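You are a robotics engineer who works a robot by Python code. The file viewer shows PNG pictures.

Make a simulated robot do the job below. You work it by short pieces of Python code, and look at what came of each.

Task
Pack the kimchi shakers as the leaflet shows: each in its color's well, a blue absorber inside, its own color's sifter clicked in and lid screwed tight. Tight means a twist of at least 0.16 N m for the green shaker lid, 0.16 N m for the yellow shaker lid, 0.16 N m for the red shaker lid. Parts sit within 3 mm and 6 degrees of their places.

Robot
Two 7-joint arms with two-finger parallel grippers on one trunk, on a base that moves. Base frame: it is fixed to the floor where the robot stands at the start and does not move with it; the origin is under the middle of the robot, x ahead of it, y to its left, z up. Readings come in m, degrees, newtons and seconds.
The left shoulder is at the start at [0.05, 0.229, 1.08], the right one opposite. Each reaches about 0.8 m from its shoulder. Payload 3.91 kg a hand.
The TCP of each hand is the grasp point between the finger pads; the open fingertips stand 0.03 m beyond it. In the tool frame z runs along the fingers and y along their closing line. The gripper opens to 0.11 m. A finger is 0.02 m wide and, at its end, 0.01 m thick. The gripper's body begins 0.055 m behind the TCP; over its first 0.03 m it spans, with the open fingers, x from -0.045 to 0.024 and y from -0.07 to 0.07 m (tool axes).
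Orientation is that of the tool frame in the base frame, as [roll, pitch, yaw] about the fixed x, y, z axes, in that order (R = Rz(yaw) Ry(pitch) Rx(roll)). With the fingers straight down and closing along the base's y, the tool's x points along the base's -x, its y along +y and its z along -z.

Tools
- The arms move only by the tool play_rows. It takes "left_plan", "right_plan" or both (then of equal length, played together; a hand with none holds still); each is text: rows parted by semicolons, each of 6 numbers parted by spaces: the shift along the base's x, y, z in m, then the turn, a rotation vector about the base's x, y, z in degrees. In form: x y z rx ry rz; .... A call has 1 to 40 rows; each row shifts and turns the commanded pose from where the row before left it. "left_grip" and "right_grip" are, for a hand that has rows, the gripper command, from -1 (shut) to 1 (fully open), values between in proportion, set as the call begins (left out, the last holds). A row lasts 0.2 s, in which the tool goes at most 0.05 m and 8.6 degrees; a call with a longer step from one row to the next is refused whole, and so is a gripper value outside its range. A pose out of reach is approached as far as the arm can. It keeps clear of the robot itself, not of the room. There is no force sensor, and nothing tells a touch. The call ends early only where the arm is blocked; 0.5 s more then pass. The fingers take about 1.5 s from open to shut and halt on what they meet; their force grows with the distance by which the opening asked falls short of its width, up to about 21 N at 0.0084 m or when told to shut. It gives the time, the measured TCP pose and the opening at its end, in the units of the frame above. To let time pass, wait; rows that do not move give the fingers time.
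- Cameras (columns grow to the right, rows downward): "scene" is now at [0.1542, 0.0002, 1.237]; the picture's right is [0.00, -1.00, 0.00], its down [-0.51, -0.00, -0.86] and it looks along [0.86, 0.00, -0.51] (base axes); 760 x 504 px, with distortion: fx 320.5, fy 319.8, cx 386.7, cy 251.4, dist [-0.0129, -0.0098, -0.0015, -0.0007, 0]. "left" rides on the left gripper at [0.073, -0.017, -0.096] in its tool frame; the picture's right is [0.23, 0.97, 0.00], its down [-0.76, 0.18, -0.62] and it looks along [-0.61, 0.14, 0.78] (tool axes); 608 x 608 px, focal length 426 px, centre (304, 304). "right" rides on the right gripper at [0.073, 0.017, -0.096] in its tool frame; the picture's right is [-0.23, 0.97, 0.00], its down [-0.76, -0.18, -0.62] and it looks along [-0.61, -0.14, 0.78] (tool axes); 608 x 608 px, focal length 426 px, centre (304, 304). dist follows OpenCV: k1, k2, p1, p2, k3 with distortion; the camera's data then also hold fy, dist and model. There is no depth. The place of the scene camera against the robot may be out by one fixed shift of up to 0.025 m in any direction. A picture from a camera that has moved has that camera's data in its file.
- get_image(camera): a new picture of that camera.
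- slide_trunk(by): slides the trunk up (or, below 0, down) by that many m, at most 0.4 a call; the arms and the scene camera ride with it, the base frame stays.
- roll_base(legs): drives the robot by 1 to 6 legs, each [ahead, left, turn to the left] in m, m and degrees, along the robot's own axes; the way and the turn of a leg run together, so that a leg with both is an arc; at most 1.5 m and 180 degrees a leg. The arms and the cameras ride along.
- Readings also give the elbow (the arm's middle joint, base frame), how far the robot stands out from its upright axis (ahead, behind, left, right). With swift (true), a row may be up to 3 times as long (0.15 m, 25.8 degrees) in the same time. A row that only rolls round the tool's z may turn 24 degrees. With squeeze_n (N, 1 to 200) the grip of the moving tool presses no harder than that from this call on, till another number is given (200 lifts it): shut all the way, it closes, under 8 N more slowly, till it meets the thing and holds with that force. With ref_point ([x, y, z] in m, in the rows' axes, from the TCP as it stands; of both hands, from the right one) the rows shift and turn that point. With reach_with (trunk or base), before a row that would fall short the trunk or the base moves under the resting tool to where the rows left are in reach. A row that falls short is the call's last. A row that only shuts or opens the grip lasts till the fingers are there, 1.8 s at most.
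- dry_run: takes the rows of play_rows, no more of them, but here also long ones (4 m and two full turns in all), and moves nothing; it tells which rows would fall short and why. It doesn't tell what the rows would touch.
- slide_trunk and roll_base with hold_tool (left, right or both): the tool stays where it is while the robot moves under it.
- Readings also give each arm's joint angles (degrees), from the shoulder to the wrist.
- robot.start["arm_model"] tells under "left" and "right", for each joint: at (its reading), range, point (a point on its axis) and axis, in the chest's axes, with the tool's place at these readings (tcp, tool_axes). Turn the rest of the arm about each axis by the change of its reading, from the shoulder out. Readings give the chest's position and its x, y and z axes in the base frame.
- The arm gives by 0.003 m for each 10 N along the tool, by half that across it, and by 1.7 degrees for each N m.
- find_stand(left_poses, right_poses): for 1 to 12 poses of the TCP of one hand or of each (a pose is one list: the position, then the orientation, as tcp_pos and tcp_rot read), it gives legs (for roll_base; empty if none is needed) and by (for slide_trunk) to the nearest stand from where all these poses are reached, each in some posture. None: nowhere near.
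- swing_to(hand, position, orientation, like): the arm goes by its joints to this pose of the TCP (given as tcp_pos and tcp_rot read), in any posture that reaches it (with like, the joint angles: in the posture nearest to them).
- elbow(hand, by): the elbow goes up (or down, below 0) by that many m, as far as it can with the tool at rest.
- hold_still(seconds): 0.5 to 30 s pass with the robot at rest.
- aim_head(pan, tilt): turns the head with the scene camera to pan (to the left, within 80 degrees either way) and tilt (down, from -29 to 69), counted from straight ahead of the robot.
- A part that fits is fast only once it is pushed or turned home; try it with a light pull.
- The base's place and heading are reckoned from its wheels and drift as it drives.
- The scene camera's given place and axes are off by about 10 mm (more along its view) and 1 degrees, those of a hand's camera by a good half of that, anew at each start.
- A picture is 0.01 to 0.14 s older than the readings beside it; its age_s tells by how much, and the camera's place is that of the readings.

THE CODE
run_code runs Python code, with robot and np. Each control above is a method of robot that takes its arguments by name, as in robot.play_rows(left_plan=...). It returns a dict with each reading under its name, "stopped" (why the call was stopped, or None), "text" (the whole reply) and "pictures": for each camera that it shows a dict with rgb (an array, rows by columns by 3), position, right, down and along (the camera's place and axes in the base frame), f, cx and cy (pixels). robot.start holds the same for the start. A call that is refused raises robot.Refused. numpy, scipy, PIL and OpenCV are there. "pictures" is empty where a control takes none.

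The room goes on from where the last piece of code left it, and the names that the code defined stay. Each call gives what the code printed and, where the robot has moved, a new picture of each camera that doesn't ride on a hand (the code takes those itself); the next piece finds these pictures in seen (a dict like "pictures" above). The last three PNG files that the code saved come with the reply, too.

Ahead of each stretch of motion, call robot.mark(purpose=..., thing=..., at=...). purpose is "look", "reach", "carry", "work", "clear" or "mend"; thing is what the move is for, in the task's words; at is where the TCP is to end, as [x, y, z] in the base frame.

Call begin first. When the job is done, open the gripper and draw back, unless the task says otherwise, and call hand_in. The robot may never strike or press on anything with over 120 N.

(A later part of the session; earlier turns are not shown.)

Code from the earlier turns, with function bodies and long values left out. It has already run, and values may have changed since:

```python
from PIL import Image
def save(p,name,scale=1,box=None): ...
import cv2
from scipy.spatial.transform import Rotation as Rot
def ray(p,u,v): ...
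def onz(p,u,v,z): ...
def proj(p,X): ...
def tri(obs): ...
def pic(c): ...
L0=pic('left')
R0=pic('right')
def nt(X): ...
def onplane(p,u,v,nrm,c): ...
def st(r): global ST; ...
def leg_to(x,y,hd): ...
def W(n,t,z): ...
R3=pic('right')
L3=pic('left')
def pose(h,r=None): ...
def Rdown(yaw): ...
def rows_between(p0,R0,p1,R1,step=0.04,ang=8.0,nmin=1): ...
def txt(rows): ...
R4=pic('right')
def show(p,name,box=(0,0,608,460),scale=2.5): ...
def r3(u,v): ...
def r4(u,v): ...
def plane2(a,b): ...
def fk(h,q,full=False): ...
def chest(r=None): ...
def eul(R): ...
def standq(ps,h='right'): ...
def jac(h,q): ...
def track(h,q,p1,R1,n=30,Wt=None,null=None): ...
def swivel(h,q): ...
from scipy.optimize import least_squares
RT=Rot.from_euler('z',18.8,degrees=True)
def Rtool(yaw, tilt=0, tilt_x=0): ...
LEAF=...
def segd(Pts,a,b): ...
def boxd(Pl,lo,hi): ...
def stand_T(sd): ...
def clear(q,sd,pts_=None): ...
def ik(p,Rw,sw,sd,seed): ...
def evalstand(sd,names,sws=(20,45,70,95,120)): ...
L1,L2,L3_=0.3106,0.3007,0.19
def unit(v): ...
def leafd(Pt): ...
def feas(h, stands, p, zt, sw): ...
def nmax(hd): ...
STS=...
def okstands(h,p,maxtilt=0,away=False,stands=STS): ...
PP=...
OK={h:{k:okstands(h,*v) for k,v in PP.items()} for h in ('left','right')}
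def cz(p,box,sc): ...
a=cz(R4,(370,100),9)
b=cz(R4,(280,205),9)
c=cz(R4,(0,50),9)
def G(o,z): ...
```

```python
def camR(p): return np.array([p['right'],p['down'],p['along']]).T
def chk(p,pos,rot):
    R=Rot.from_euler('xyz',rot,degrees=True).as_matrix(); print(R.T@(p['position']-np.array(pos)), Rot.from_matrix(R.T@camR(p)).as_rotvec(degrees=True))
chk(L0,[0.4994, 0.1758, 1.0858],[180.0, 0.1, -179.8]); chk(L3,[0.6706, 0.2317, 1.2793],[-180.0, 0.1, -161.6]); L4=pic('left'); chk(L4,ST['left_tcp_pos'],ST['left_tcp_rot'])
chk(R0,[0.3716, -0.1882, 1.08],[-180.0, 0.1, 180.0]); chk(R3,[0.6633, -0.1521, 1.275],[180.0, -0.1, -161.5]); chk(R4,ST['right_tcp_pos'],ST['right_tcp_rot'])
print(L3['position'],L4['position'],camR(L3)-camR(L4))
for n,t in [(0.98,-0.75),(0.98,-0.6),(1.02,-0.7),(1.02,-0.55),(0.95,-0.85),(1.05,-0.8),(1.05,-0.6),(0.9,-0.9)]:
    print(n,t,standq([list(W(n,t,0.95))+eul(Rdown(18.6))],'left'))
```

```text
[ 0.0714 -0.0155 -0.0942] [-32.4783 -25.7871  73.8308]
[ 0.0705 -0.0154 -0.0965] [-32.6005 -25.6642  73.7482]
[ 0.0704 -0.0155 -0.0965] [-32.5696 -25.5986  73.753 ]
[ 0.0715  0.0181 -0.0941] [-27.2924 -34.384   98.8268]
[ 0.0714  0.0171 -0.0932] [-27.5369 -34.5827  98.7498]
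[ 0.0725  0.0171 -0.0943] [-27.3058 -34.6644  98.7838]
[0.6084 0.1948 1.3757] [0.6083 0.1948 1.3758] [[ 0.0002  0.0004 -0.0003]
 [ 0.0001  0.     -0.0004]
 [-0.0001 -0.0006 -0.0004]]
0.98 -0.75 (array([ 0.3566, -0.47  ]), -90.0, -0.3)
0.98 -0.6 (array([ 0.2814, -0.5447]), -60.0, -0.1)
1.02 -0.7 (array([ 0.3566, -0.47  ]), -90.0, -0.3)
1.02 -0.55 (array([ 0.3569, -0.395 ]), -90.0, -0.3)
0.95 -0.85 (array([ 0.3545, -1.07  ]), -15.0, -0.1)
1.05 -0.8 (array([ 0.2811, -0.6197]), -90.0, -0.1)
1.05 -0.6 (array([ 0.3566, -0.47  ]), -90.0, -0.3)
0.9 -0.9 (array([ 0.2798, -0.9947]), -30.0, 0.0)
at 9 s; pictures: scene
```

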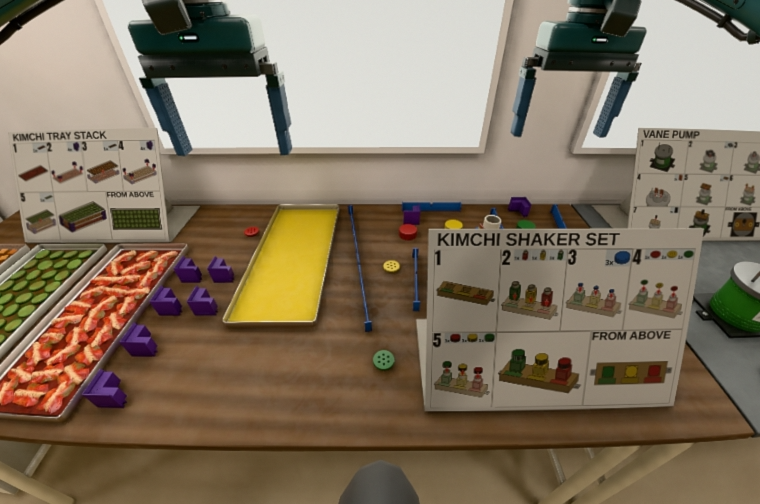

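```python
g=W(0.312,-0.465,0); leg=leg_to(g[0],g[1],18.8-35); print(leg)
robot.mark(purpose="reach",thing="green shaker",at=list(W(0.823,-0.608,1.28)))
r=st(robot.roll_base(legs=[leg])); print(r['text'])
L5=pic('left'); S5=pic('scene'); R5=pic('right'); show(L5,'l.png')
print(nt(r['left_tcp_pos']),nt(r['right_tcp_pos']),nt(r['chest position']))
```

```text
[0.19174443782867043, -0.2540409195407828, -34.8]
clock: 12.6
left_tcp_pos: [0.9743, -0.3113, 1.2805]
left_tcp_rot: [-180.0, 0.1, 164.0]
left_gripper_width: 0.1098
left_joint angles: [109.0, 32.9, -82.8, 80.2, -76.6, 109.6, -129.4]
left_elbow: [0.8471, -0.058, 1.3659]
right_tcp_pos: [0.9402, -0.7421, 1.2713]
right_tcp_rot: [180.0, -0.1, 163.9]
right_gripper_width: 0.1101
right_joint angles: [110.1, 27.1, -92.3, 51.5, -80.0, 106.5, -154.5]
right_elbow: [0.6558, -0.7664, 1.3725]
trunk travel left (down, up): [-0.494, 0.009]
robot x, y, heading: [0.4457, -0.3445, -16.1]
stands out: [0.631, 0.295, 0.447, 0.413]
chest position: [0.4447, -0.3433, 1.2742]
chest axes: [[0.9609, -0.2767, -0.0001], [0.2767, 0.9609, 0.0004], [0.0, -0.0004, 1.0]]
head pan, tilt: [0.1, 40.0]
[ 0.822  -0.6087  1.2805] [ 0.6509 -1.0055  1.2713] [ 0.3103 -0.4683  1.2742]
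at 13 s; pictures: scene, l.png
```

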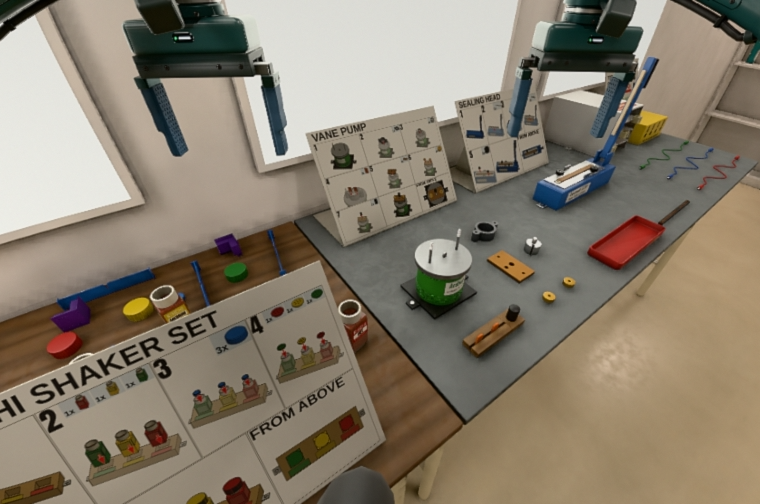

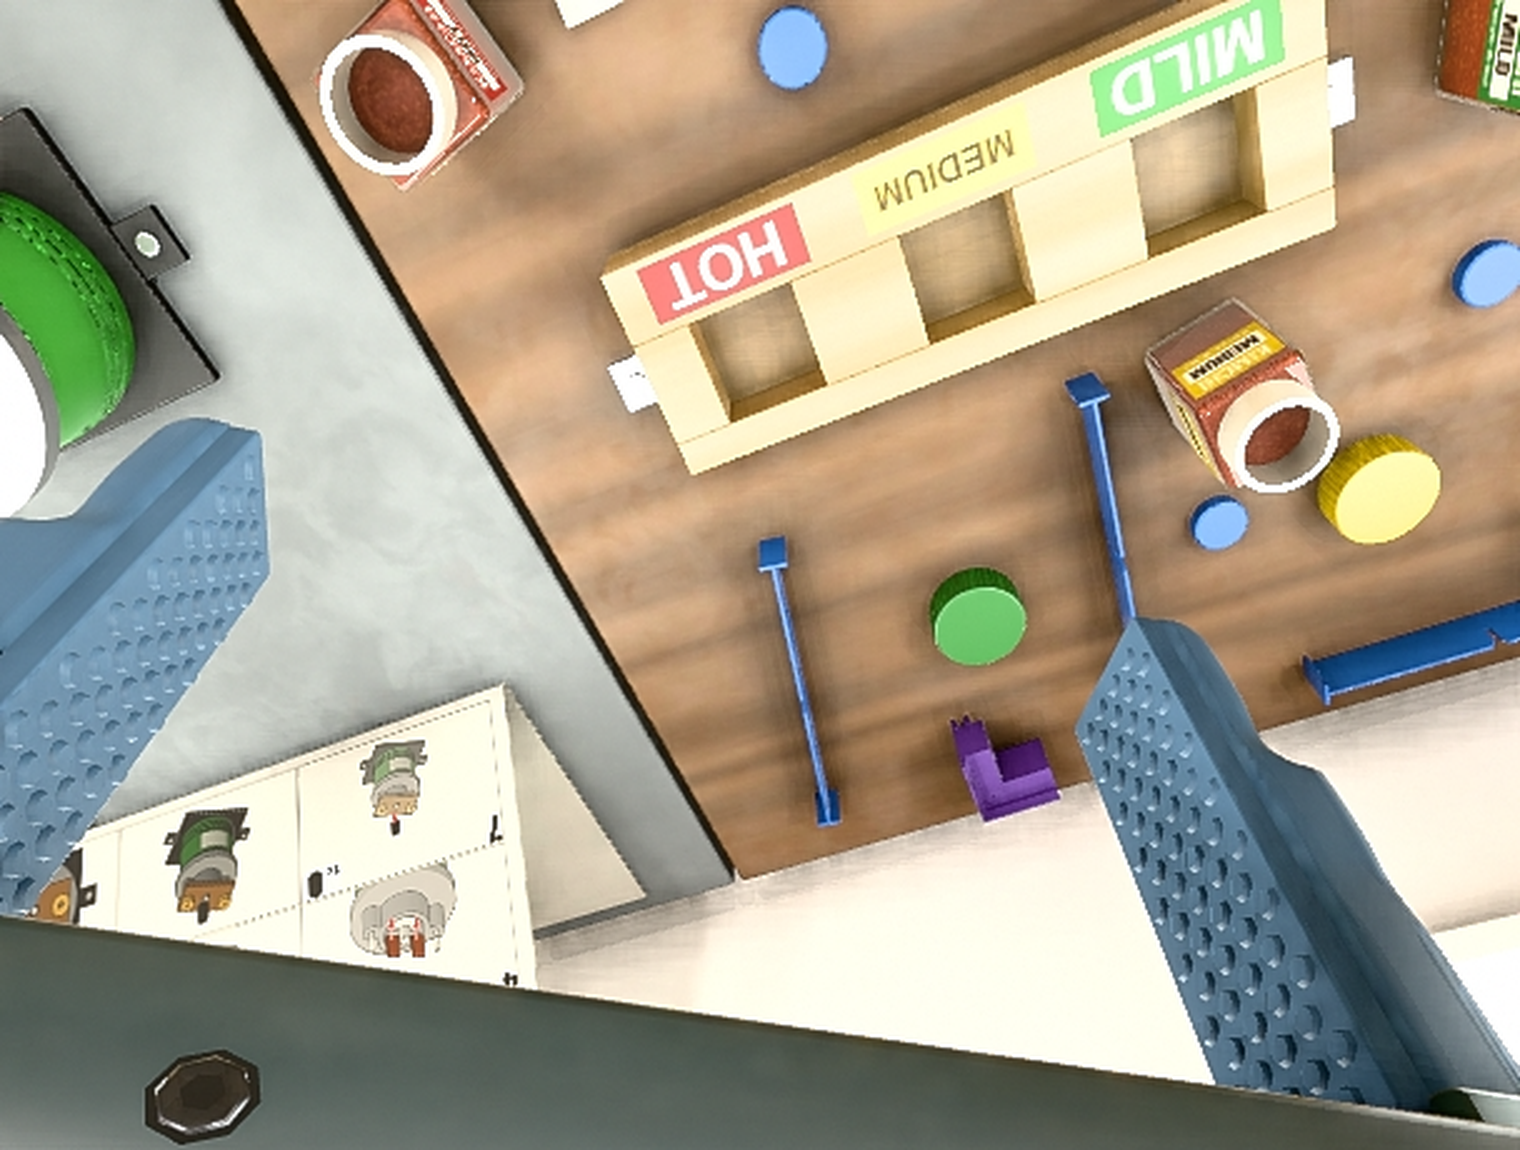

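```python
def l5(u,v): return (L5,u/2.5-0.5,v/2.5-0.5)
for n,c in dict(G=[(1130,139),(1256,86),(1266,207),(1148,257)],Y=[(899,237),(1013,189),(1036,301),(929,344)],R=[(691,325),(793,283),(828,385),(732,423)],blk=[(601,277),(1335,228),(694,474)]).items():
    X=np.array([G(l5(u,v),0.896) for u,v in c]); print(n,X[:,:2].ravel(),X.mean(0))
print(G(l5(388,103),.965),G(l5(1285,443),.965),G(l5(793,48),.876),G(l5(1219,525),.876))
# nominal mount
chk(L5,ST['left_tcp_pos'],ST['left_tcp_rot'])
Ms=[]
for p,rot in [(L0,[180.0, 0.1, -179.8]),(L3,[-180.0, 0.1, -161.6]),(L4,[-180.0, 0.2, -161.6]),(L5,ST['left_tcp_rot'])]:
    Ms.append(Rot.from_matrix(Rot.from_euler('xyz',rot,degrees=True).as_matrix().T@camR(p)))
MR=Rot.concatenate(Ms).mean().as_matrix(); print(MR.T)
Mt=np.array([0.0715,-0.016,-0.0957])
def tproj(X,MR=MR,Mt=Mt):
    c=(np.atleast_2d(X)-Mt)@MR; return np.stack([304+425.7*c[:,0]/c[:,2],304+425.7*c[:,1]/c[:,2]],1)
F=[[x,y,0.03] for y in (-0.055,0.055) for x in (0.01,-0.01)]
print(tproj(F)*2.5, tproj(F,Mt=np.array([0.073,-0.017,-0.096]))*2.5)
show(L5,'a.png',(40,150,140,260),9); show(L5,'b.png',(410,230,530,330),9)
```

```text
G [ 0.8719 -0.4717  0.8719 -0.4239  0.9168 -0.4242  0.9182 -0.4719] [ 0.8947 -0.4479  0.896 ]
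Y [ 0.8723 -0.5665  0.8723 -0.5185  0.9182 -0.5193  0.9186 -0.5669] [ 0.8953 -0.5428  0.896 ]
R [ 0.8726 -0.6608  0.8729 -0.6136  0.9192 -0.6141  0.9193 -0.661 ] [ 0.896  -0.6374  0.896 ]
blk [ 0.8407 -0.6882  0.9354 -0.3985  0.9354 -0.6872] [ 0.9038 -0.5913  0.896 ]
[ 0.7539 -0.7135  0.965 ] [ 0.9844 -0.4478  0.965 ] [ 0.7968 -0.5845  0.876 ] [ 1.0671 -0.4538  0.876 ]
[ 0.072  -0.0164 -0.0951] [-32.5149 -25.7079  73.7954]
[[ 0.2276  0.9738 -0.0016]
 [-0.7622  0.1771 -0.6227]
 [-0.6061  0.1429  0.7825]]
[[ 333.0324  446.5652]
 [ 335.366   587.3918]
 [1161.068   622.5657]
 [1099.6053  735.8584]] [[ 342.336   458.8208]
 [ 343.8626  597.3488]
 [1162.1319  631.9712]
 [1101.085   743.6318]]
at 13 s; pictures: a.png, b.png
```

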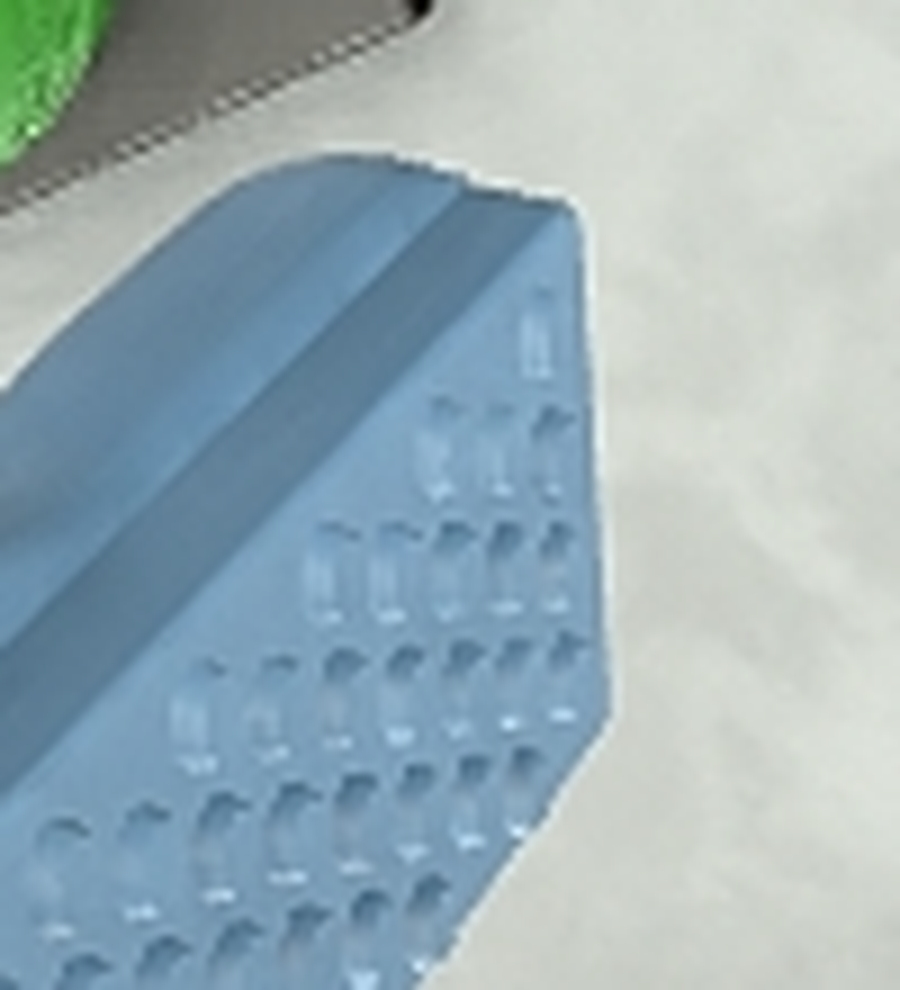

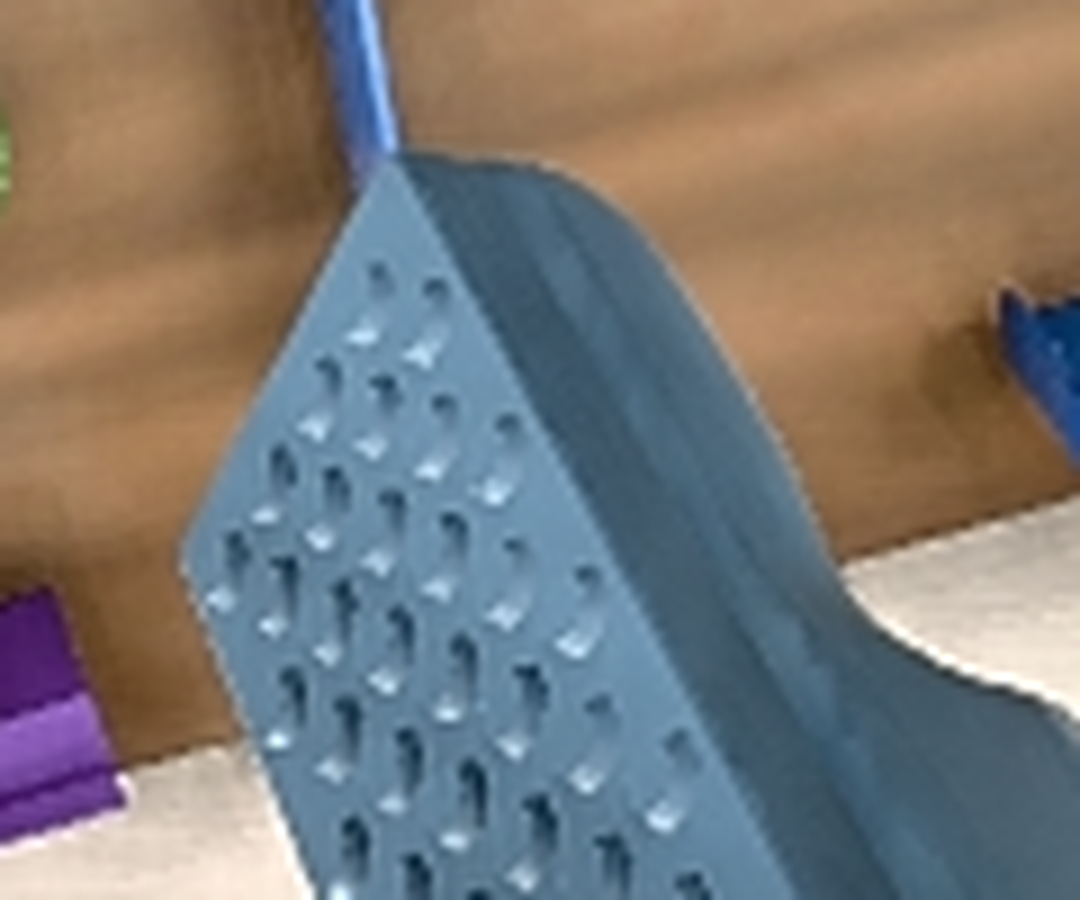

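```python
from scipy.spatial.transform import Slerp
RTm=RT.as_matrix()
LOG=[]; VIEWS={}
def cur():
    p=pic('left'); R=camR(p)@MR.T; R=Rot.from_matrix(R).as_matrix(); t=np.array(p['position'])-R@Mt
    return RTm.T@t, Rot.from_matrix(RTm.T@R), p
def yawof(R):
    m=R.as_matrix(); return np.degrees(np.arctan2(-m[0,1],m[1,1]))
def clearL(q,r=None):
    c,R=chest(r); c=RTm.T@c; R=RTm.T@R
    tcp,Rt,pts,_=fk('left',q,True); pts=pts@R.T+c; tcp=R@tcp+c; Rt=R@Rt; Pts=LEAF; Pl=(Pts-tcp)@Rt
    return dict(up=segd(Pts,pts[1],pts[3])-0.065,fore=segd(Pts,pts[3],pts[5])-0.055,wrist=segd(Pts,pts[5],tcp-0.1*Rt[:,2])-0.052,
       hand=min(boxd(Pl,[-.045,-.07,-.11],[.03,.07,-.055]),boxd(Pl,[-.012,-.072,-.055],[.012,.072,.03])),cam=boxd(Pl,[.03,-.045,-.135],[.11,.01,-.08]))
def mkpath(p0,R0,wps,step=0.035,ang=8.0,blend=0.03,ease=True):
    """wps: list of (pos,Rot); returns sampled poses on a rounded polyline, eased at both ends"""
    P=[np.array(p0,float)]+[np.array(w[0],float) for w in wps]; Rs=[R0]+[w[1] for w in wps]
    L=[max(np.linalg.norm(P[i+1]-P[i])/step,np.degrees((Rs[i+1]*Rs[i].inv()).magnitude())/ang,1e-3) for i in range(len(wps))]
    S=np.r_[0,np.cumsum(L)]; sl=Slerp(S,Rot.concatenate(Rs)); P=np.array(P)
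    tot=S[-1]
    if ease and tot>1.2:
        n=int(np.ceil(tot+1.0)); w=np.ones(n); w[0]=0.6; w[-1]=0.4
    else:
        n=max(1,int(np.ceil(tot-1e-6))); w=np.ones(n)
    ss=np.clip(np.cumsum(w)/w.sum()*tot,0,tot); out=[]
    for s in ss:
        b=min(blend/step,s,tot-s); q=np.linspace(s-b,s+b,9)
        out.append((np.array([np.interp(q,S,P[:,k]).mean() for k in range(3)]),sl(s)))
    return out
def torows(p0,R0,path):
    rows=[]
    for p,R in path:
        rows.append(np.r_[RTm@(p-p0),RTm@(R*R0.inv()).as_rotvec(degrees=True)]); p0,R0=p,R
    return rows
def sim(path,q=None,verbose=True):
    q=np.array(ST['left_joint angles'] if q is None else q,float); c,R=chest(); c=RTm.T@c; R=RTm.T@R; worst=(9,'',0)
    for i,(p,Rw) in enumerate(path):
        q=track('left',q,R.T@(p-c),R.T@Rw.as_matrix(),n=3)[-1]; cl=clearL(q); k=min(cl,key=cl.get)
        if cl[k]<worst[0]: worst=(round(cl[k],3),k,i)
    if verbose: print('sim: rows',len(path),'worst',worst,'q',q.round(0),'swivel %.0f'%swivel('left',q))
    return q
def report(tag=None):
    p,R,pc=cur(); q=ST['left_joint angles']; cl=clearL(q); zt=R.as_matrix()[:,2]
    print('t',ST['clock'],'pos',p,'yaw %.2f'%yawof(R),'zt',zt,'w',ST['left_gripper_width'],'stopped',ST['stopped'])
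    print('  q',q,'swivel %.0f'%swivel('left',q),'clear',{k:round(v,3) for k,v in cl.items()},'chest z',ST['chest position'][2])
    LOG.append((p,R,dict((k,v) for k,v in ST.items() if k!='pictures')))
    if tag: VIEWS[tag]=dict(pic=pc,p=p,R=R,w=ST['left_gripper_width'])
    return pc
CMD=None
def go(wps,tag=None,grip=None,dry=False,frm=None,extra=0,**kw):
    global CMD
    pk={k:kw.pop(k) for k in ('step','ang','blend','ease') if k in kw}
    p0,R0=(cur()[:2] if frm is None else frm)
    path=mkpath(p0,R0,wps,**pk); rows=torows(p0,R0,path)+[np.zeros(6)]*extra
    if dry:
        sim(path); print(robot.dry_run(left_plan=txt(rows))['text']); return path
    if grip is not None: kw['left_grip']=grip
    st(robot.play_rows(left_plan=txt(rows),**kw)); CMD=path[-1]
    pc=report(tag); print('  err',LOG[-1][0]-path[-1][0],(LOG[-1][1]*path[-1][1].inv()).as_rotvec(degrees=True))
    return pc
def gw(w): return float(np.clip(w/0.11*2-1,-1,1))
report('v0')
path=go([([0.885,-0.335,1.11],Rtool(-8))],dry=True)
```

```text
t 12.6 pos [ 0.8213 -0.6088  1.2799] yaw -34.82 zt [ 0.0011 -0.0013 -1.    ] w 0.1098 stopped None
  q [109.0, 32.9, -82.8, 80.2, -76.6, 109.6, -129.4] swivel 93 clear {'up': np.float64(0.155), 'fore': np.float64(0.192), 'wrist': np.float64(0.22), 'hand': np.float64(0.133), 'cam': np.float64(0.238)} chest z 1.2742
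sim: rows 11 worst (np.float64(0.076), 'cam', 10) q [  95.   82.  -90.  105.  -88.   94. -131.] swivel 92
every row is in reach
at 13 s; pictures: scene
```

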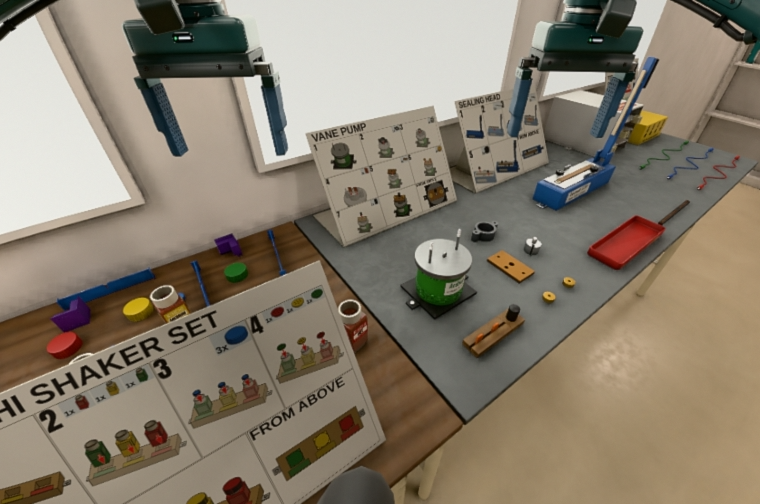

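```python
robot.mark(purpose="reach",thing="green shaker",at=list(W(0.89,-0.322,0.945)))
pc=go([([0.872,-0.40,1.14],Rtool(-13))],'v1',grip=gw(0.075)); show(pc,'l.png')
```

```text
t 14.9 pos [ 0.8756 -0.4     1.1405] yaw -13.01 zt [ 0.0009 -0.0052 -1.    ] w 0.0747 stopped None
  q [103.4, 72.7, -96.0, 104.5, -84.4, 95.3, -126.3] swivel 91 clear {'up': np.float64(0.125), 'fore': np.float64(0.136), 'wrist': np.float64(0.13), 'hand': np.float64(0.111), 'cam': np.float64(0.1)} chest z 1.2744
  err [ 0.0036 -0.      0.0005] [-0.2971 -0.0489 -0.0072]
at 15 s; pictures: scene, l.png
```

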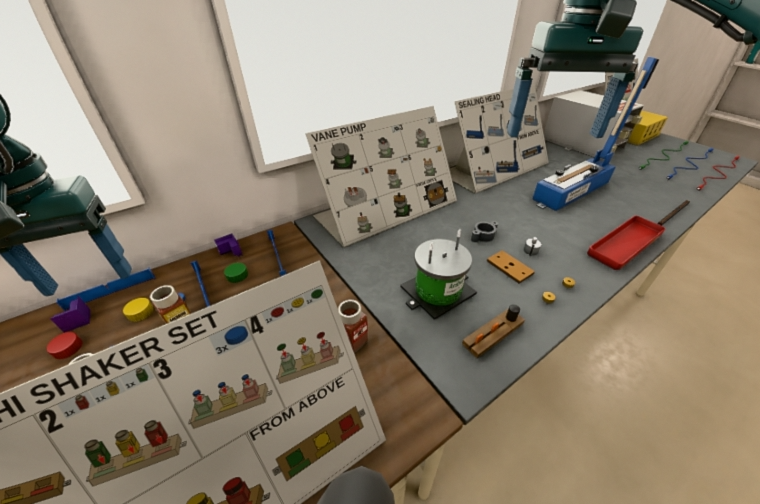

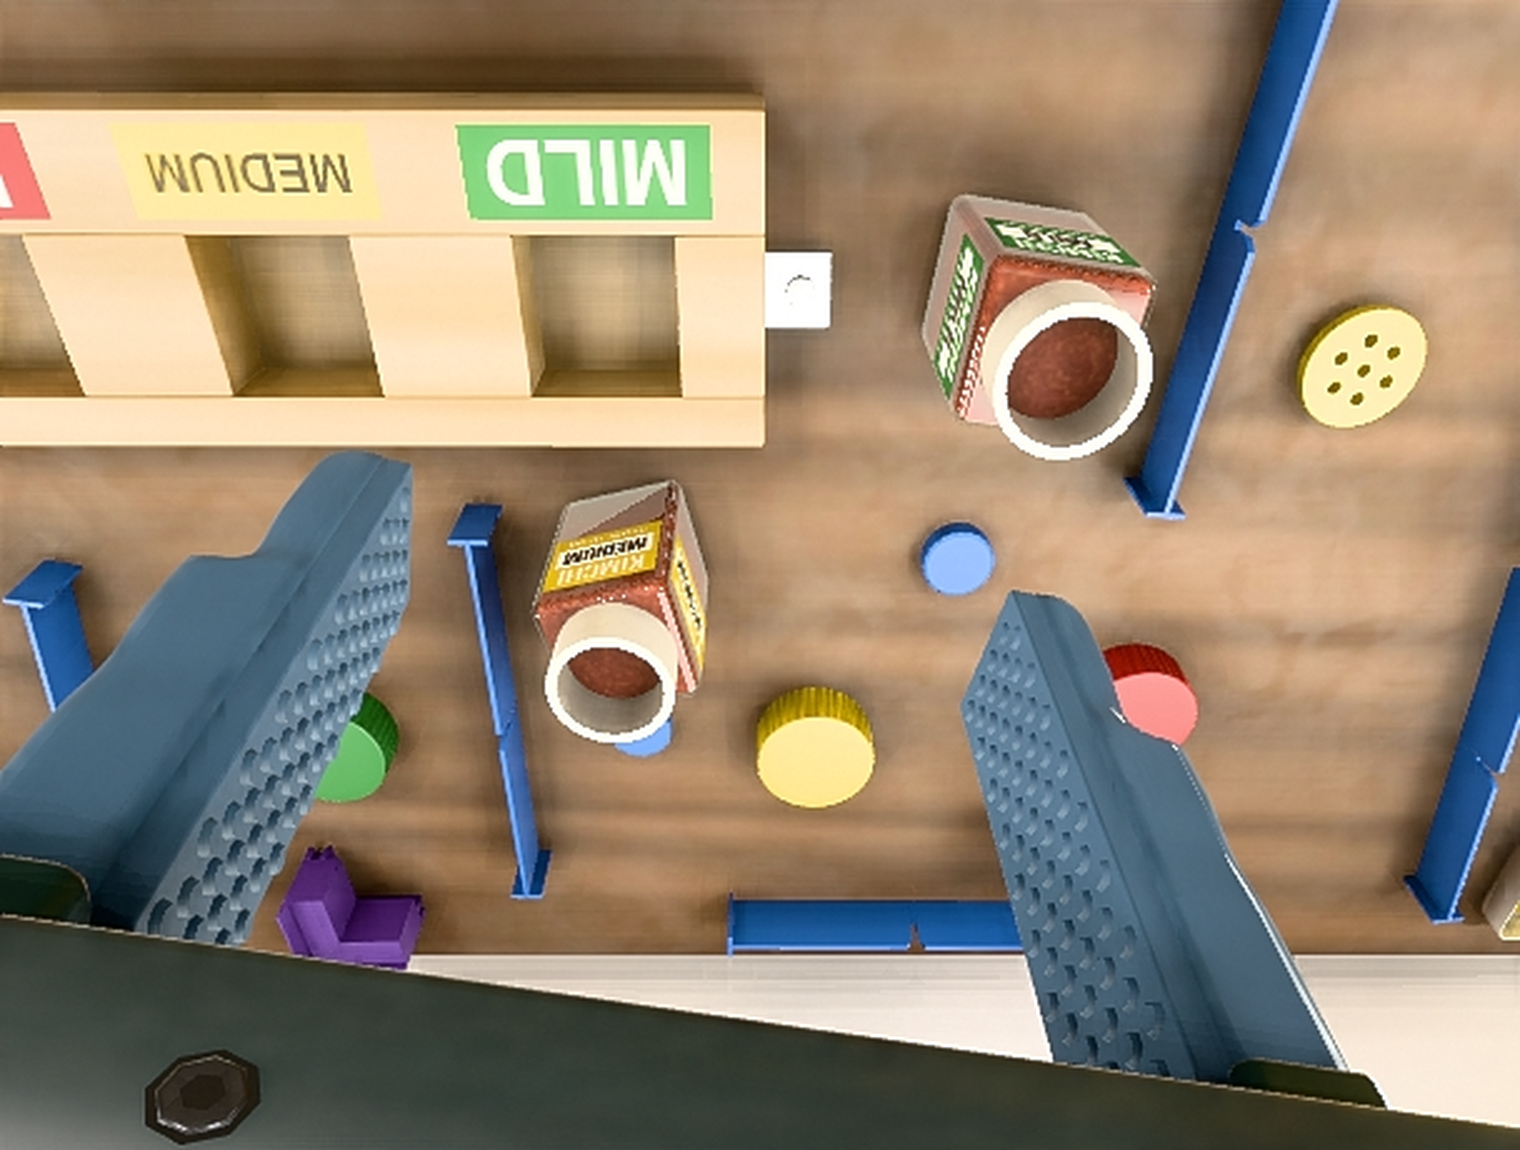

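```python
from scipy import ndimage as ndi
pc=report('v1')
FF=425.7
PAR=dict(cr=np.zeros(3),ct=np.array([0.0,0,0]),
  blk=np.array([0.8953,-0.5427,0.896,0.0]), bd=np.array([0.0472,0.095,0.145,0.0555,0.040]),  # well size, pitch, half length, front, back
  fin=np.array([0.010,0.030,0.0]))
def cam(v,Pm=None):
    Pm=Pm or PAR; R=v['R'].as_matrix()
    return v['p']+R@(Mt+Pm['ct']), R@MR@Rot.from_rotvec(Pm['cr']).as_matrix()
def vproj(v,X,Pm=None):
    o,R=cam(v,Pm); c=(np.atleast_2d(X)-o)@R; return 303.5+FF*c[:,:2]/c[:,2:]
def vray(v,u,w_,Pm=None):
    o,R=cam(v,Pm); d=R@np.array([(u-303.5)/FF,(w_-303.5)/FF,1]); return o,d/np.linalg.norm(d)
def vonz(v,u,w_,z):
    o,d=vray(v,u,w_); return o+d*(z-o[2])/d[2]
def tool2w(v,X): return np.atleast_2d(X)@v['R'].as_matrix().T+v['p']
def blkpts(Pm,xy,dz=0):
    b=Pm['blk']; xy=np.atleast_2d(xy); c,s=np.cos(b[3]),np.sin(b[3])
    return np.c_[b[0]+c*xy[:,0]-s*xy[:,1],b[1]+s*xy[:,0]+c*xy[:,1],b[2]+dz+0*xy[:,0]]
def solve(fun,keys,Pm=None,loss='soft_l1',fs=0.7,verbose=True):
    Pm=Pm if Pm is not None else PAR
    idx=[(k,i) for k in keys for i in (range(len(Pm[k])) if not isinstance(keys,dict) or keys[k] is None else keys[k])]
    x0=np.array([Pm[k][i] for k,i in idx])
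    def mk(x):
        Q={k:np.array(v,float) for k,v in Pm.items()}
        for (k,i),xx in zip(idx,x): Q[k][i]=xx
        return Q
    s=least_squares(lambda x:fun(mk(x)),x0,loss=loss,f_scale=fs,x_scale=1e-3)
    Q=mk(s.x); Pm.update(Q)
    try: sd=np.sqrt(np.diag(np.linalg.inv(s.jac.T@s.jac)))*max(np.sqrt(np.mean(s.fun**2)),0.2)
    except Exception: sd=np.zeros(len(idx))
    if verbose:
        print('rms %.3f n %d'%(np.sqrt(np.mean(s.fun**2)),len(s.fun)))
        for k in keys: print('  ',k,Pm[k],'+-',np.array([sd[j] for j,(kk,i) in enumerate(idx) if kk==k]))
    return s
def wellc(Pm,k,sx,sy):
    w,pt=Pm['bd'][:2]; return blkpts(Pm,[sx*w/2,k*pt+sy*w/2])[0]
PT=[]
def addpt(tag,f,u,v,sc=2.5): PT.append((tag,f,np.array([u/sc-.5,v/sc-.5])))
for tag,k,cs in [('v0',1,[(1130,139),(1256,86),(1266,207),(1148,257)]),('v0',0,[(899,237),(1013,189),(1036,301),(929,344)]),('v0',-1,[(691,325),(793,283),(828,385),(732,423)]),
                 ('v1',1,[(511,235),(676,236),(682,397),(531,397)]),('v1',0,[(184,235),(348,235),(386,396),(233,396)])]:
    for (sx,sy),(u,v) in zip([(-1,-1),(-1,1),(1,1),(1,-1)],cs): addpt(tag,lambda Pm,v_,k=k,sx=sx,sy=sy:wellc(Pm,k,sx,sy),u,v)
PAR.update(jY=np.array([0.985,-0.448,0.965]),lY=np.array([1.08,-0.377,0.885]),A2=np.array([0.99,-0.325,0.876]))
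for tag,k,u,v in [('v0','jY',1285,443),('v1','jY',610,689),('v0','lY',1385,497),('v1','lY',815,760),('v0','A2',1490,276),('v1','A2',957,563)]:
    addpt(tag,lambda Pm,v_,k=k:Pm[k],u,v)
for tag,cs in [('v0',[(104.2*2.5,173.1*2.5),(108*2.5,229.4*2.5),(454*2.5,247*2.5),(429.9*2.5,292.6*2.5)]),('v1',[(412,463),(409,600),(1013,590),(960,707)])]:
    for (sx,sy),(u,v) in zip([(1,-1),(-1,-1),(1,1),(-1,1)],cs):
        addpt(tag,lambda Pm,v_,sx=sx,sy=sy:tool2w(v_,[sx*Pm['fin'][0],sy*(v_['w']/2+Pm['fin'][2]),Pm['fin'][1]])[0],u,v)
def ptres(Pm): return np.concatenate([vproj(VIEWS[t],f(Pm,VIEWS[t]),Pm)[0]-uv for t,f,uv in PT])
s=solve(ptres,dict(cr=None,ct=None,blk=None,bd=[0,1],jY=None,lY=None,A2=None,fin=[0,2])); print(s.fun.reshape(-1,2).round(1).tolist())
```

```text
t 14.9 pos [ 0.8756 -0.4     1.1405] yaw -13.01 zt [ 0.0009 -0.0052 -1.    ] w 0.0747 stopped None
  q [103.4, 72.7, -96.0, 104.5, -84.4, 95.3, -126.3] swivel 91 clear {'up': np.float64(0.125), 'fore': np.float64(0.136), 'wrist': np.float64(0.13), 'hand': np.float64(0.111), 'cam': np.float64(0.1)} chest z 1.2744
rms 0.442 n 68
   cr [-0.0147  0.0159  0.0019] +- [0.0033 0.0025 0.0012]
   ct [-0.0002  0.0034  0.0034] +- [0.0006 0.0004 0.0009]
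   blk [ 0.9069 -0.5348  0.8956  0.009 ] +- [0.0014 0.0007 0.0015 0.0025]
   bd [0.0474 0.0949 0.145  0.0555 0.04  ] +- [0.0002 0.0003]
   jY [ 0.9973 -0.4377  0.9614] +- [0.0015 0.0006 0.0016]
   lY [ 1.0919 -0.3655  0.8813] +- [0.0024 0.0009 0.0024]
   A2 [ 1.0042 -0.3138  0.8678] +- [0.0021 0.001  0.003 ]
   fin [0.0098 0.03   0.0013] +- [0.0001 0.0003]
[[0.2, -0.2], [-0.4, -0.1], [-0.1, 2.0], [0.3, 0.5], [0.1, -0.4], [-0.4, -0.3], [0.5, 0.6], [0.7, 0.2], [-0.6, -0.2], [-0.4, -0.7], [0.4, -0.1], [-0.1, 0.1], [0.1, 0.1], [-0.6, -0.3], [-0.1, -0.3], [0.8, -0.2], [-0.0, 0.1], [-0.1, 0.1], [-0.8, 0.3], [0.7, 0.4], [0.1, 0.2], [-0.0, -0.2], [-0.1, -0.1], [0.0, 0.1], [0.0, 0.1], [-0.0, -0.1], [0.1, -0.6], [-0.5, 0.2], [-0.1, -0.2], [-0.2, -1.0], [0.6, 0.3], [-0.3, 0.3], [0.0, 0.5], [0.4, 0.1]]
at 15 s; pictures: none, as the robot has not moved
```

```python
from PIL import ImageDraw
print(nt(ST['left_tcp_pos']),ST['left_tcp_rot'])
def circ(c,r,a0=0,a1=360,n=48,R=None):
    a=np.radians(np.linspace(a0,a1,n,endpoint=(a1-a0)<360)); X=np.c_[r*np.cos(a),r*np.sin(a),0*a]
    return np.array(c)+(X if R is None else X@R.T)
def seg(a,b,n=14,m=0.1): s=np.linspace(m,1-m,n)[:,None]; return np.array(a)*(1-s)+np.array(b)*s
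def hidemask(v,fingers=True):
    im=Image.new('L',(608,608),0); d=ImageDraw.Draw(im); d.polygon([(0,360),(608,447),(608,608),(0,608)],fill=1)
    if fingers:
        for sy in (-1,1):
            y0=v['w']/2
            for X in ([[x,sy*(y0+dy),z] for x in (-.0112,.0112) for dy in (0,.0125) for z in (0.0312,0.0)],[[x,sy*(y0+dy),z] for x in (-.0112,.0112) for dy in (0,.019) for z in (0.008,-0.05)]):
                uv=vproj(v,tool2w(v,X)); h=cv2.convexHull(uv.astype(np.float32))[:,0]; d.polygon([tuple(p) for p in h],fill=1)
    m=np.array(im)>0
    if 'extra' in v: m|=v['extra']
    return m
def smooth(v):
    if 'sm' not in v: v['sm']=ndi.gaussian_filter(v['pic']['rgb'].astype(float),(0.7,0.7,0))
    return v['sm']
def extract(v,f,rad=2.5,thr=6,own=False,sign=0):
    X=f(PAR,v); uv=vproj(v,X); tg=np.gradient(uv,axis=0); tg/=np.linalg.norm(tg,axis=1,keepdims=True)+1e-9; nr=np.c_[tg[:,1],-tg[:,0]]
    im=smooth(v); mask=hidemask(v,not own); s=np.arange(-rad-0.5,rad+0.51,0.25); out=[]
    for i,(p,n_,t_) in enumerate(zip(uv,nr,tg)):
        if not(4<p[0]<603 and 4<p[1]<603): continue
        q=p+s[:,None]*n_
        if mask[np.clip(q[:,1].round().astype(int),0,607),np.clip(q[:,0].round().astype(int),0,607)].any(): continue
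        prof=np.mean([np.stack([ndi.map_coordinates(im[...,c],[(q+k*t_)[:,1],(q+k*t_)[:,0]],order=1,mode='nearest') for c in range(3)],1) for k in (-1,0,1)],0)
        dv=prof[4:]-prof[:-4]; g=np.linalg.norm(dv,axis=1); ss=s[2:-2]
        if sign: g=g*(np.sign(dv.sum(1))==sign)
        j=g.argmax()
        if g[j]<thr or j==0 or j==len(g)-1: continue
        lo,hi=max(j-4,0),min(j+5,len(g)); w=np.maximum(g[lo:hi]-0.6*g[j],0); out.append((i,p+n_*(w@ss[lo:hi])/w.sum(),n_))
    if not out: return None
    return np.array([o[0] for o in out]),np.array([o[1] for o in out]),np.array([o[2] for o in out])
CUR=[]  # dicts: tag,name,f,opts
def addc(tags,name,f,**o):
    for t in ([tags] if isinstance(tags,str) else tags):
        CUR[:]=[c for c in CUR if not(c['tag']==t and c['name']==name)]
        CUR.append(dict(tag=t,name=name,f=f,o=o,e=None))
def sel(tags=None,pre=None): return [c for c in CUR if (tags is None or c['tag'] in tags) and (pre is None or c['name'].startswith(tuple(pre)))]
def reext(cs,rad=2.5):
    for c in cs: c['e']=extract(VIEWS[c['tag']],c['f'],**{'rad':rad,**{k:x for k,x in c['o'].items() if k!='wt'}})
def cres(c,Pm):
    v=VIEWS[c['tag']]; i,p,n_=c['e']; return ((vproj(v,c['f'](Pm,v)[i],Pm)-p)*n_).sum(1)*c['o'].get('wt',1)
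def efit(cs,keys,rads=(3,2,1.5),prior=None,verbose=True):
    for k,rad in enumerate(rads):
        reext(cs,rad); use=[c for c in cs if c['e'] is not None]
        s=solve(lambda Pm:np.concatenate([cres(c,Pm) for c in use]+([prior(Pm)] if prior else [])),keys,fs=0.4,loss='cauchy' if k else 'soft_l1',verbose=verbose and k==len(rads)-1)
    return s
def overlay(tag,name,box=(0,0,608,460),sc=2.5,cs=None,more=()):
    v=VIEWS[tag]; im=Image.fromarray(v['pic']['rgb']).crop(box); im=im.resize((int(im.width*sc),int(im.height*sc)),Image.LANCZOS); d=ImageDraw.Draw(im)
    def dot(p,col): x,y=(p[0]+.5-box[0])*sc,(p[1]+.5-box[1])*sc; d.ellipse([x-1.3,y-1.3,x+1.3,y+1.3],fill=col)
    for c in (sel([tag]) if cs is None else cs):
        ok=set(c['e'][0]) if c['e'] is not None else set()
        for i,p in enumerate(vproj(v,c['f'](PAR,v))): dot(p,(255,0,255) if i in ok else (0,255,255))
    for X in more:
        for p in vproj(v,X): dot(p,(255,0,0))
    im.save(name)
def add_block(tags,wells=(1,0,-1),bk='blk'):
    B=lambda Pm,xy:blkpts({**Pm,'blk':Pm[bk]},xy)
    for k in wells:
        for j,(a,b) in enumerate([((-1,-1),(-1,1)),((-1,1),(1,1)),((1,1),(1,-1)),((1,-1),(-1,-1))]):
            addc(tags,'blk_w%d_%d'%(k,j),lambda Pm,v,k=k,a=a,b=b:B(Pm,seg([a[0]*Pm['bd'][0]/2,k*Pm['bd'][1]+a[1]*Pm['bd'][0]/2],[b[0]*Pm['bd'][0]/2,k*Pm['bd'][1]+b[1]*Pm['bd'][0]/2],12)))
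    addc(tags,'blk_f',lambda Pm,v:B(Pm,seg([-Pm['bd'][3],-.145],[-Pm['bd'][3],.145],40,.02)))
    addc(tags,'blk_b',lambda Pm,v:B(Pm,seg([Pm['bd'][4],-.145],[Pm['bd'][4],.145],40,.02)))
    for sg in (-1,1): addc(tags,'blk_e%d'%sg,lambda Pm,v,sg=sg:B(Pm,seg([-.055,sg*Pm['bd'][2]],[.04,sg*Pm['bd'][2]],20,.04)))
def add_fingers(tags):
    def fp(Pm,v,sx,sy,z): return tool2w(v,[sx*Pm['fin'][0],sy*(v['w']/2+Pm['fin'][2]),z])[0]
    for sy in (-1,1):
        addc(tags,'fin_t%d'%sy,lambda Pm,v,sy=sy:seg(fp(Pm,v,1,sy,Pm['fin'][1]),fp(Pm,v,-1,sy,Pm['fin'][1]),14),own=True)
        for sx in (-1,1): addc(tags,'fin_s%d%d'%(sx,sy),lambda Pm,v,sx=sx,sy=sy:seg(fp(Pm,v,sx,sy,.028),fp(Pm,v,sx,sy,-.02),20,0),own=True,thr=5,wt=0.6)
def add_rim(tags,k):
    addc(tags,k+'_o',lambda Pm,v,k=k:circ(Pm[k][:3],Pm['rim'][0]),sign=-1 if False else 0)
    addc(tags,k+'_i',lambda Pm,v,k=k:circ(Pm[k][:3],Pm['rim'][1]))
def add_disc(tags,k,rk): addc(tags,k+'_t',lambda Pm,v,k=k:circ(Pm[k][:3],Pm[rk][0]))
PAR.update(rim=np.array([0.0206,0.0170]),rA=np.array([0.014]),rL=np.array([0.025]),rS=np.array([0.0205]))
v0,v1=VIEWS['v0'],VIEWS['v1']
def q25(v,u,w_,z): return vonz(v,u/2.5-.5,w_/2.5-.5,z)
PAR.update(jG=q25(v1,1073,381,.9614),jR=q25(v0,388,103,.9614),A1=q25(v0,793,48,.870),A3=q25(v0,1219,525,.870),lG=q25(v0,979,626,.8813),sY=q25(v1,1364,370,.872),lR=q25(v1,1145,712,.8813))
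add_block(['v0','v1']); add_fingers(['v0','v1']); add_rim(['v0','v1'],'jY'); add_disc(['v0','v1'],'lY','rL'); add_disc(['v0','v1'],'A2','rA')
s=efit(sel(),dict(cr=None,ct=None,blk=None,bd=None,jY=None,lY=None,A2=None,fin=[0,2],rim=None,rA=None,rL=None))
overlay('v0','a.png'); overlay('v1','b.png')
```

```text
[ 0.8745 -0.4001  1.1393] [-179.7, 0.2, -174.2]
rms 0.189 n 994
   cr [-0.0038  0.0051  0.0069] +- [0.0007 0.0005 0.0003]
   ct [-0.001   0.0054  0.0024] +- [0.0001 0.0001 0.0001]
   blk [ 0.9031 -0.5361  0.8959 -0.0021] +- [0.0003 0.0001 0.0002 0.0006]
   bd [0.0476 0.095  0.1451 0.0551 0.04  ] +- [0.     0.     0.0001 0.     0.    ]
   jY [ 0.9964 -0.4394  0.9606] +- [0.0002 0.0001 0.0002]
   lY [ 1.0893 -0.3685  0.8815] +- [0.0004 0.0002 0.0003]
   A2 [ 1.0015 -0.3158  0.8687] +- [0.0003 0.0002 0.0004]
   fin [0.0098 0.03   0.0012] +- [0.     0.0001]
   rim [0.0202 0.0165] +- [0. 0.]
   rA [0.0133] +- [0.]
   rL [0.0246] +- [0.]
at 15 s; pictures: a.png, b.png
```

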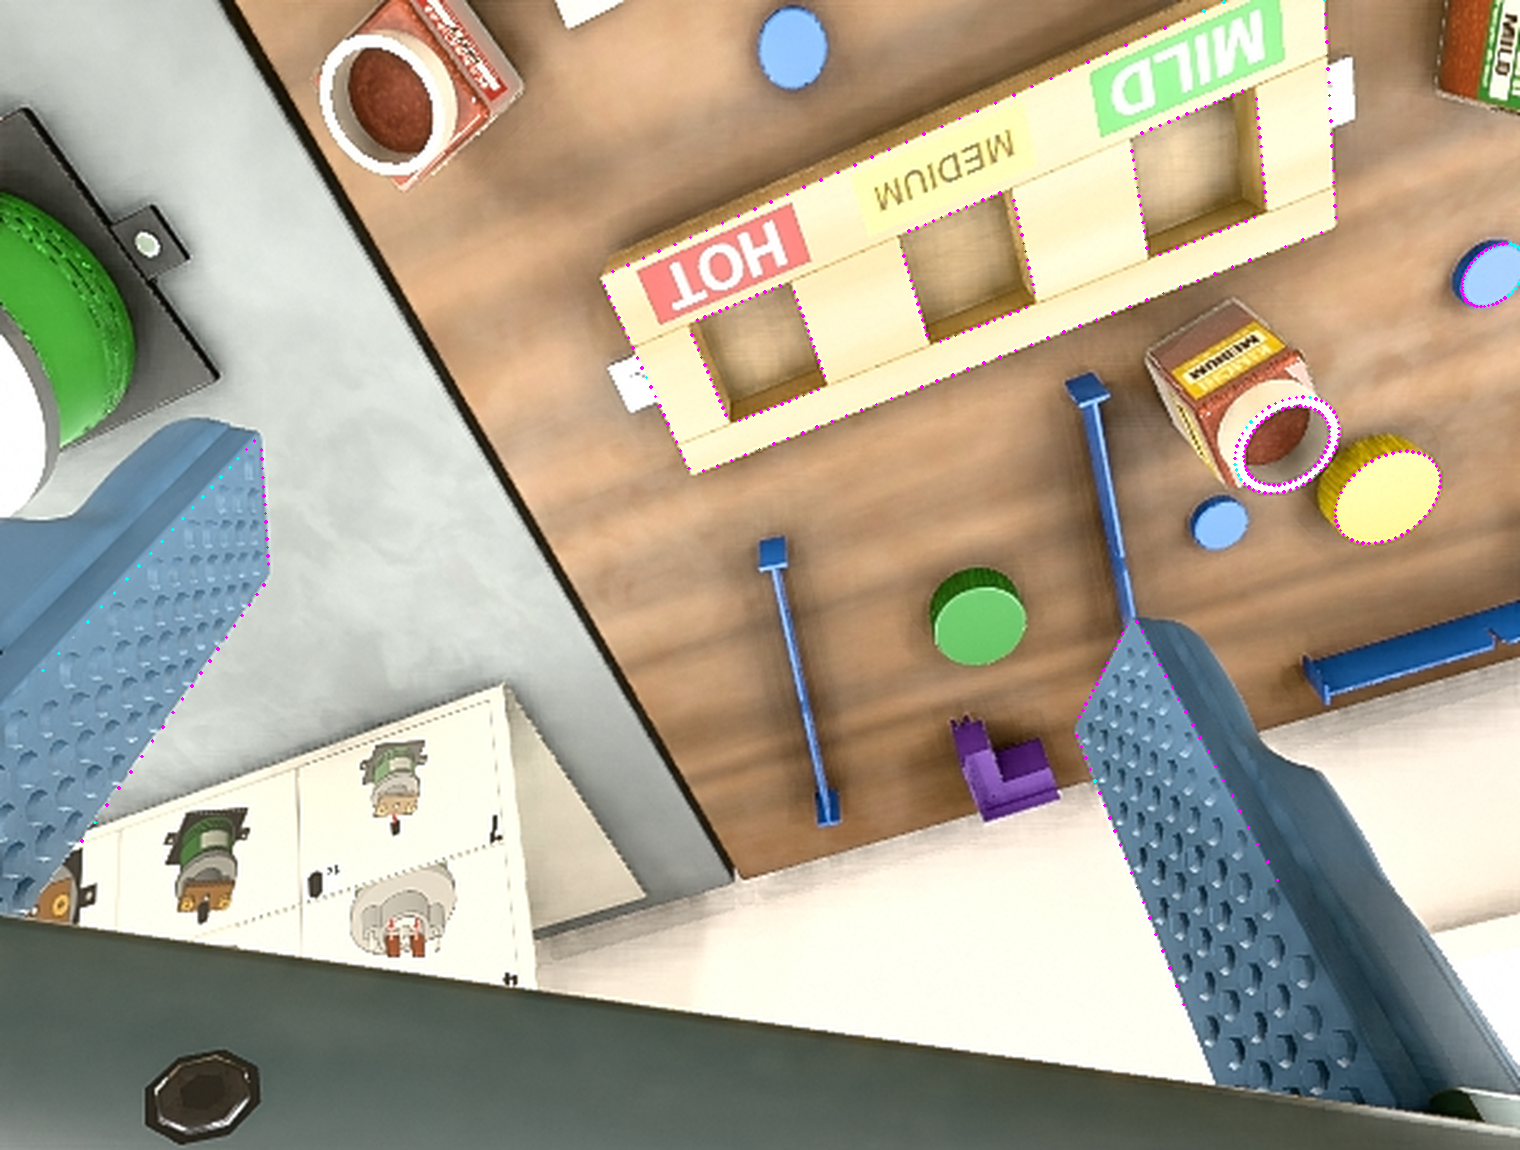

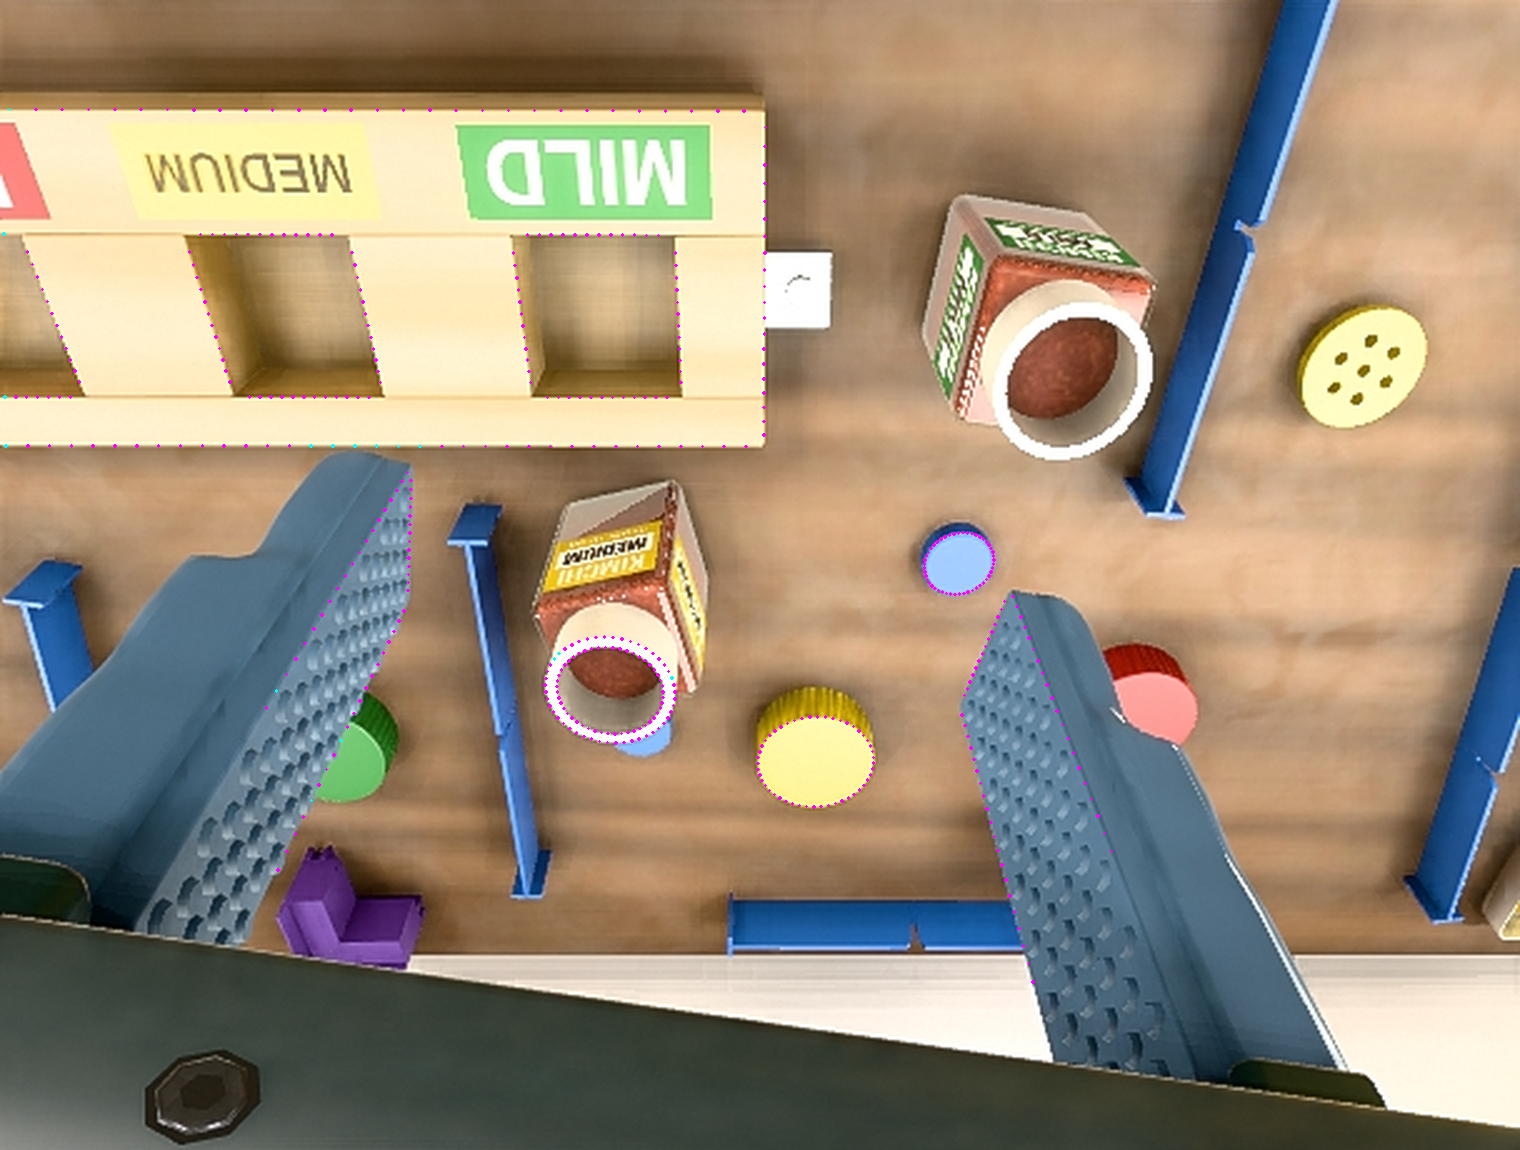

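```python
PAR.update(jG=q25(v1,1073,381,.9606),jR=q25(v0,388,103,.9606),A1=q25(v0,793,48,.8687),A3=q25(v0,1219,525,.8687),lG=q25(v0,979,626,.8815),sY=q25(v1,1364,370,.870),lR=q25(v1,1143,712,.8815))
add_rim('v1','jG'); add_rim('v0','jR'); add_disc('v0','A1','rA'); add_disc('v0','A3','rA'); add_disc(['v0','v1'],'lG','rL'); add_disc('v1','sY','rS'); add_disc('v1','lR','rL')
s=efit(sel(pre=['jG','jR','A1','A3','lG','sY','lR']),dict(jG=[0,1],jR=[0,1],A1=[0,1],A3=[0,1],lG=None,sY=[0,1],lR=[0,1],rS=None),rads=(4,2.5,1.5))
overlay('v1','a.png',(355,65,475,195),9,cs=[]); overlay('v1','b.png',(200,180,300,310),9,cs=[]); overlay('v0','c.png',(115,0,225,90),10,cs=[])
```

```text
rms 0.185 n 404
   jG [ 0.9004 -0.3125  0.9606] +- [0. 0.]
   jR [ 0.7611 -0.7096  0.9606] +- [0. 0.]
   A1 [ 0.8055 -0.5774  0.8687] +- [0.0001 0.    ]
   A3 [ 1.0816 -0.4439  0.8687] +- [0.0001 0.0001]
   lG [ 1.0856 -0.5756  0.8815] +- [0.0002 0.0001 0.0002]
   sY [ 0.9275 -0.1873  0.87  ] +- [0. 0.]
   lR [ 1.0678 -0.2372  0.8815] +- [0.0001 0.0002]
   rS [0.0199] +- [0.]
at 15 s; pictures: a.png, b.png, c.png
```

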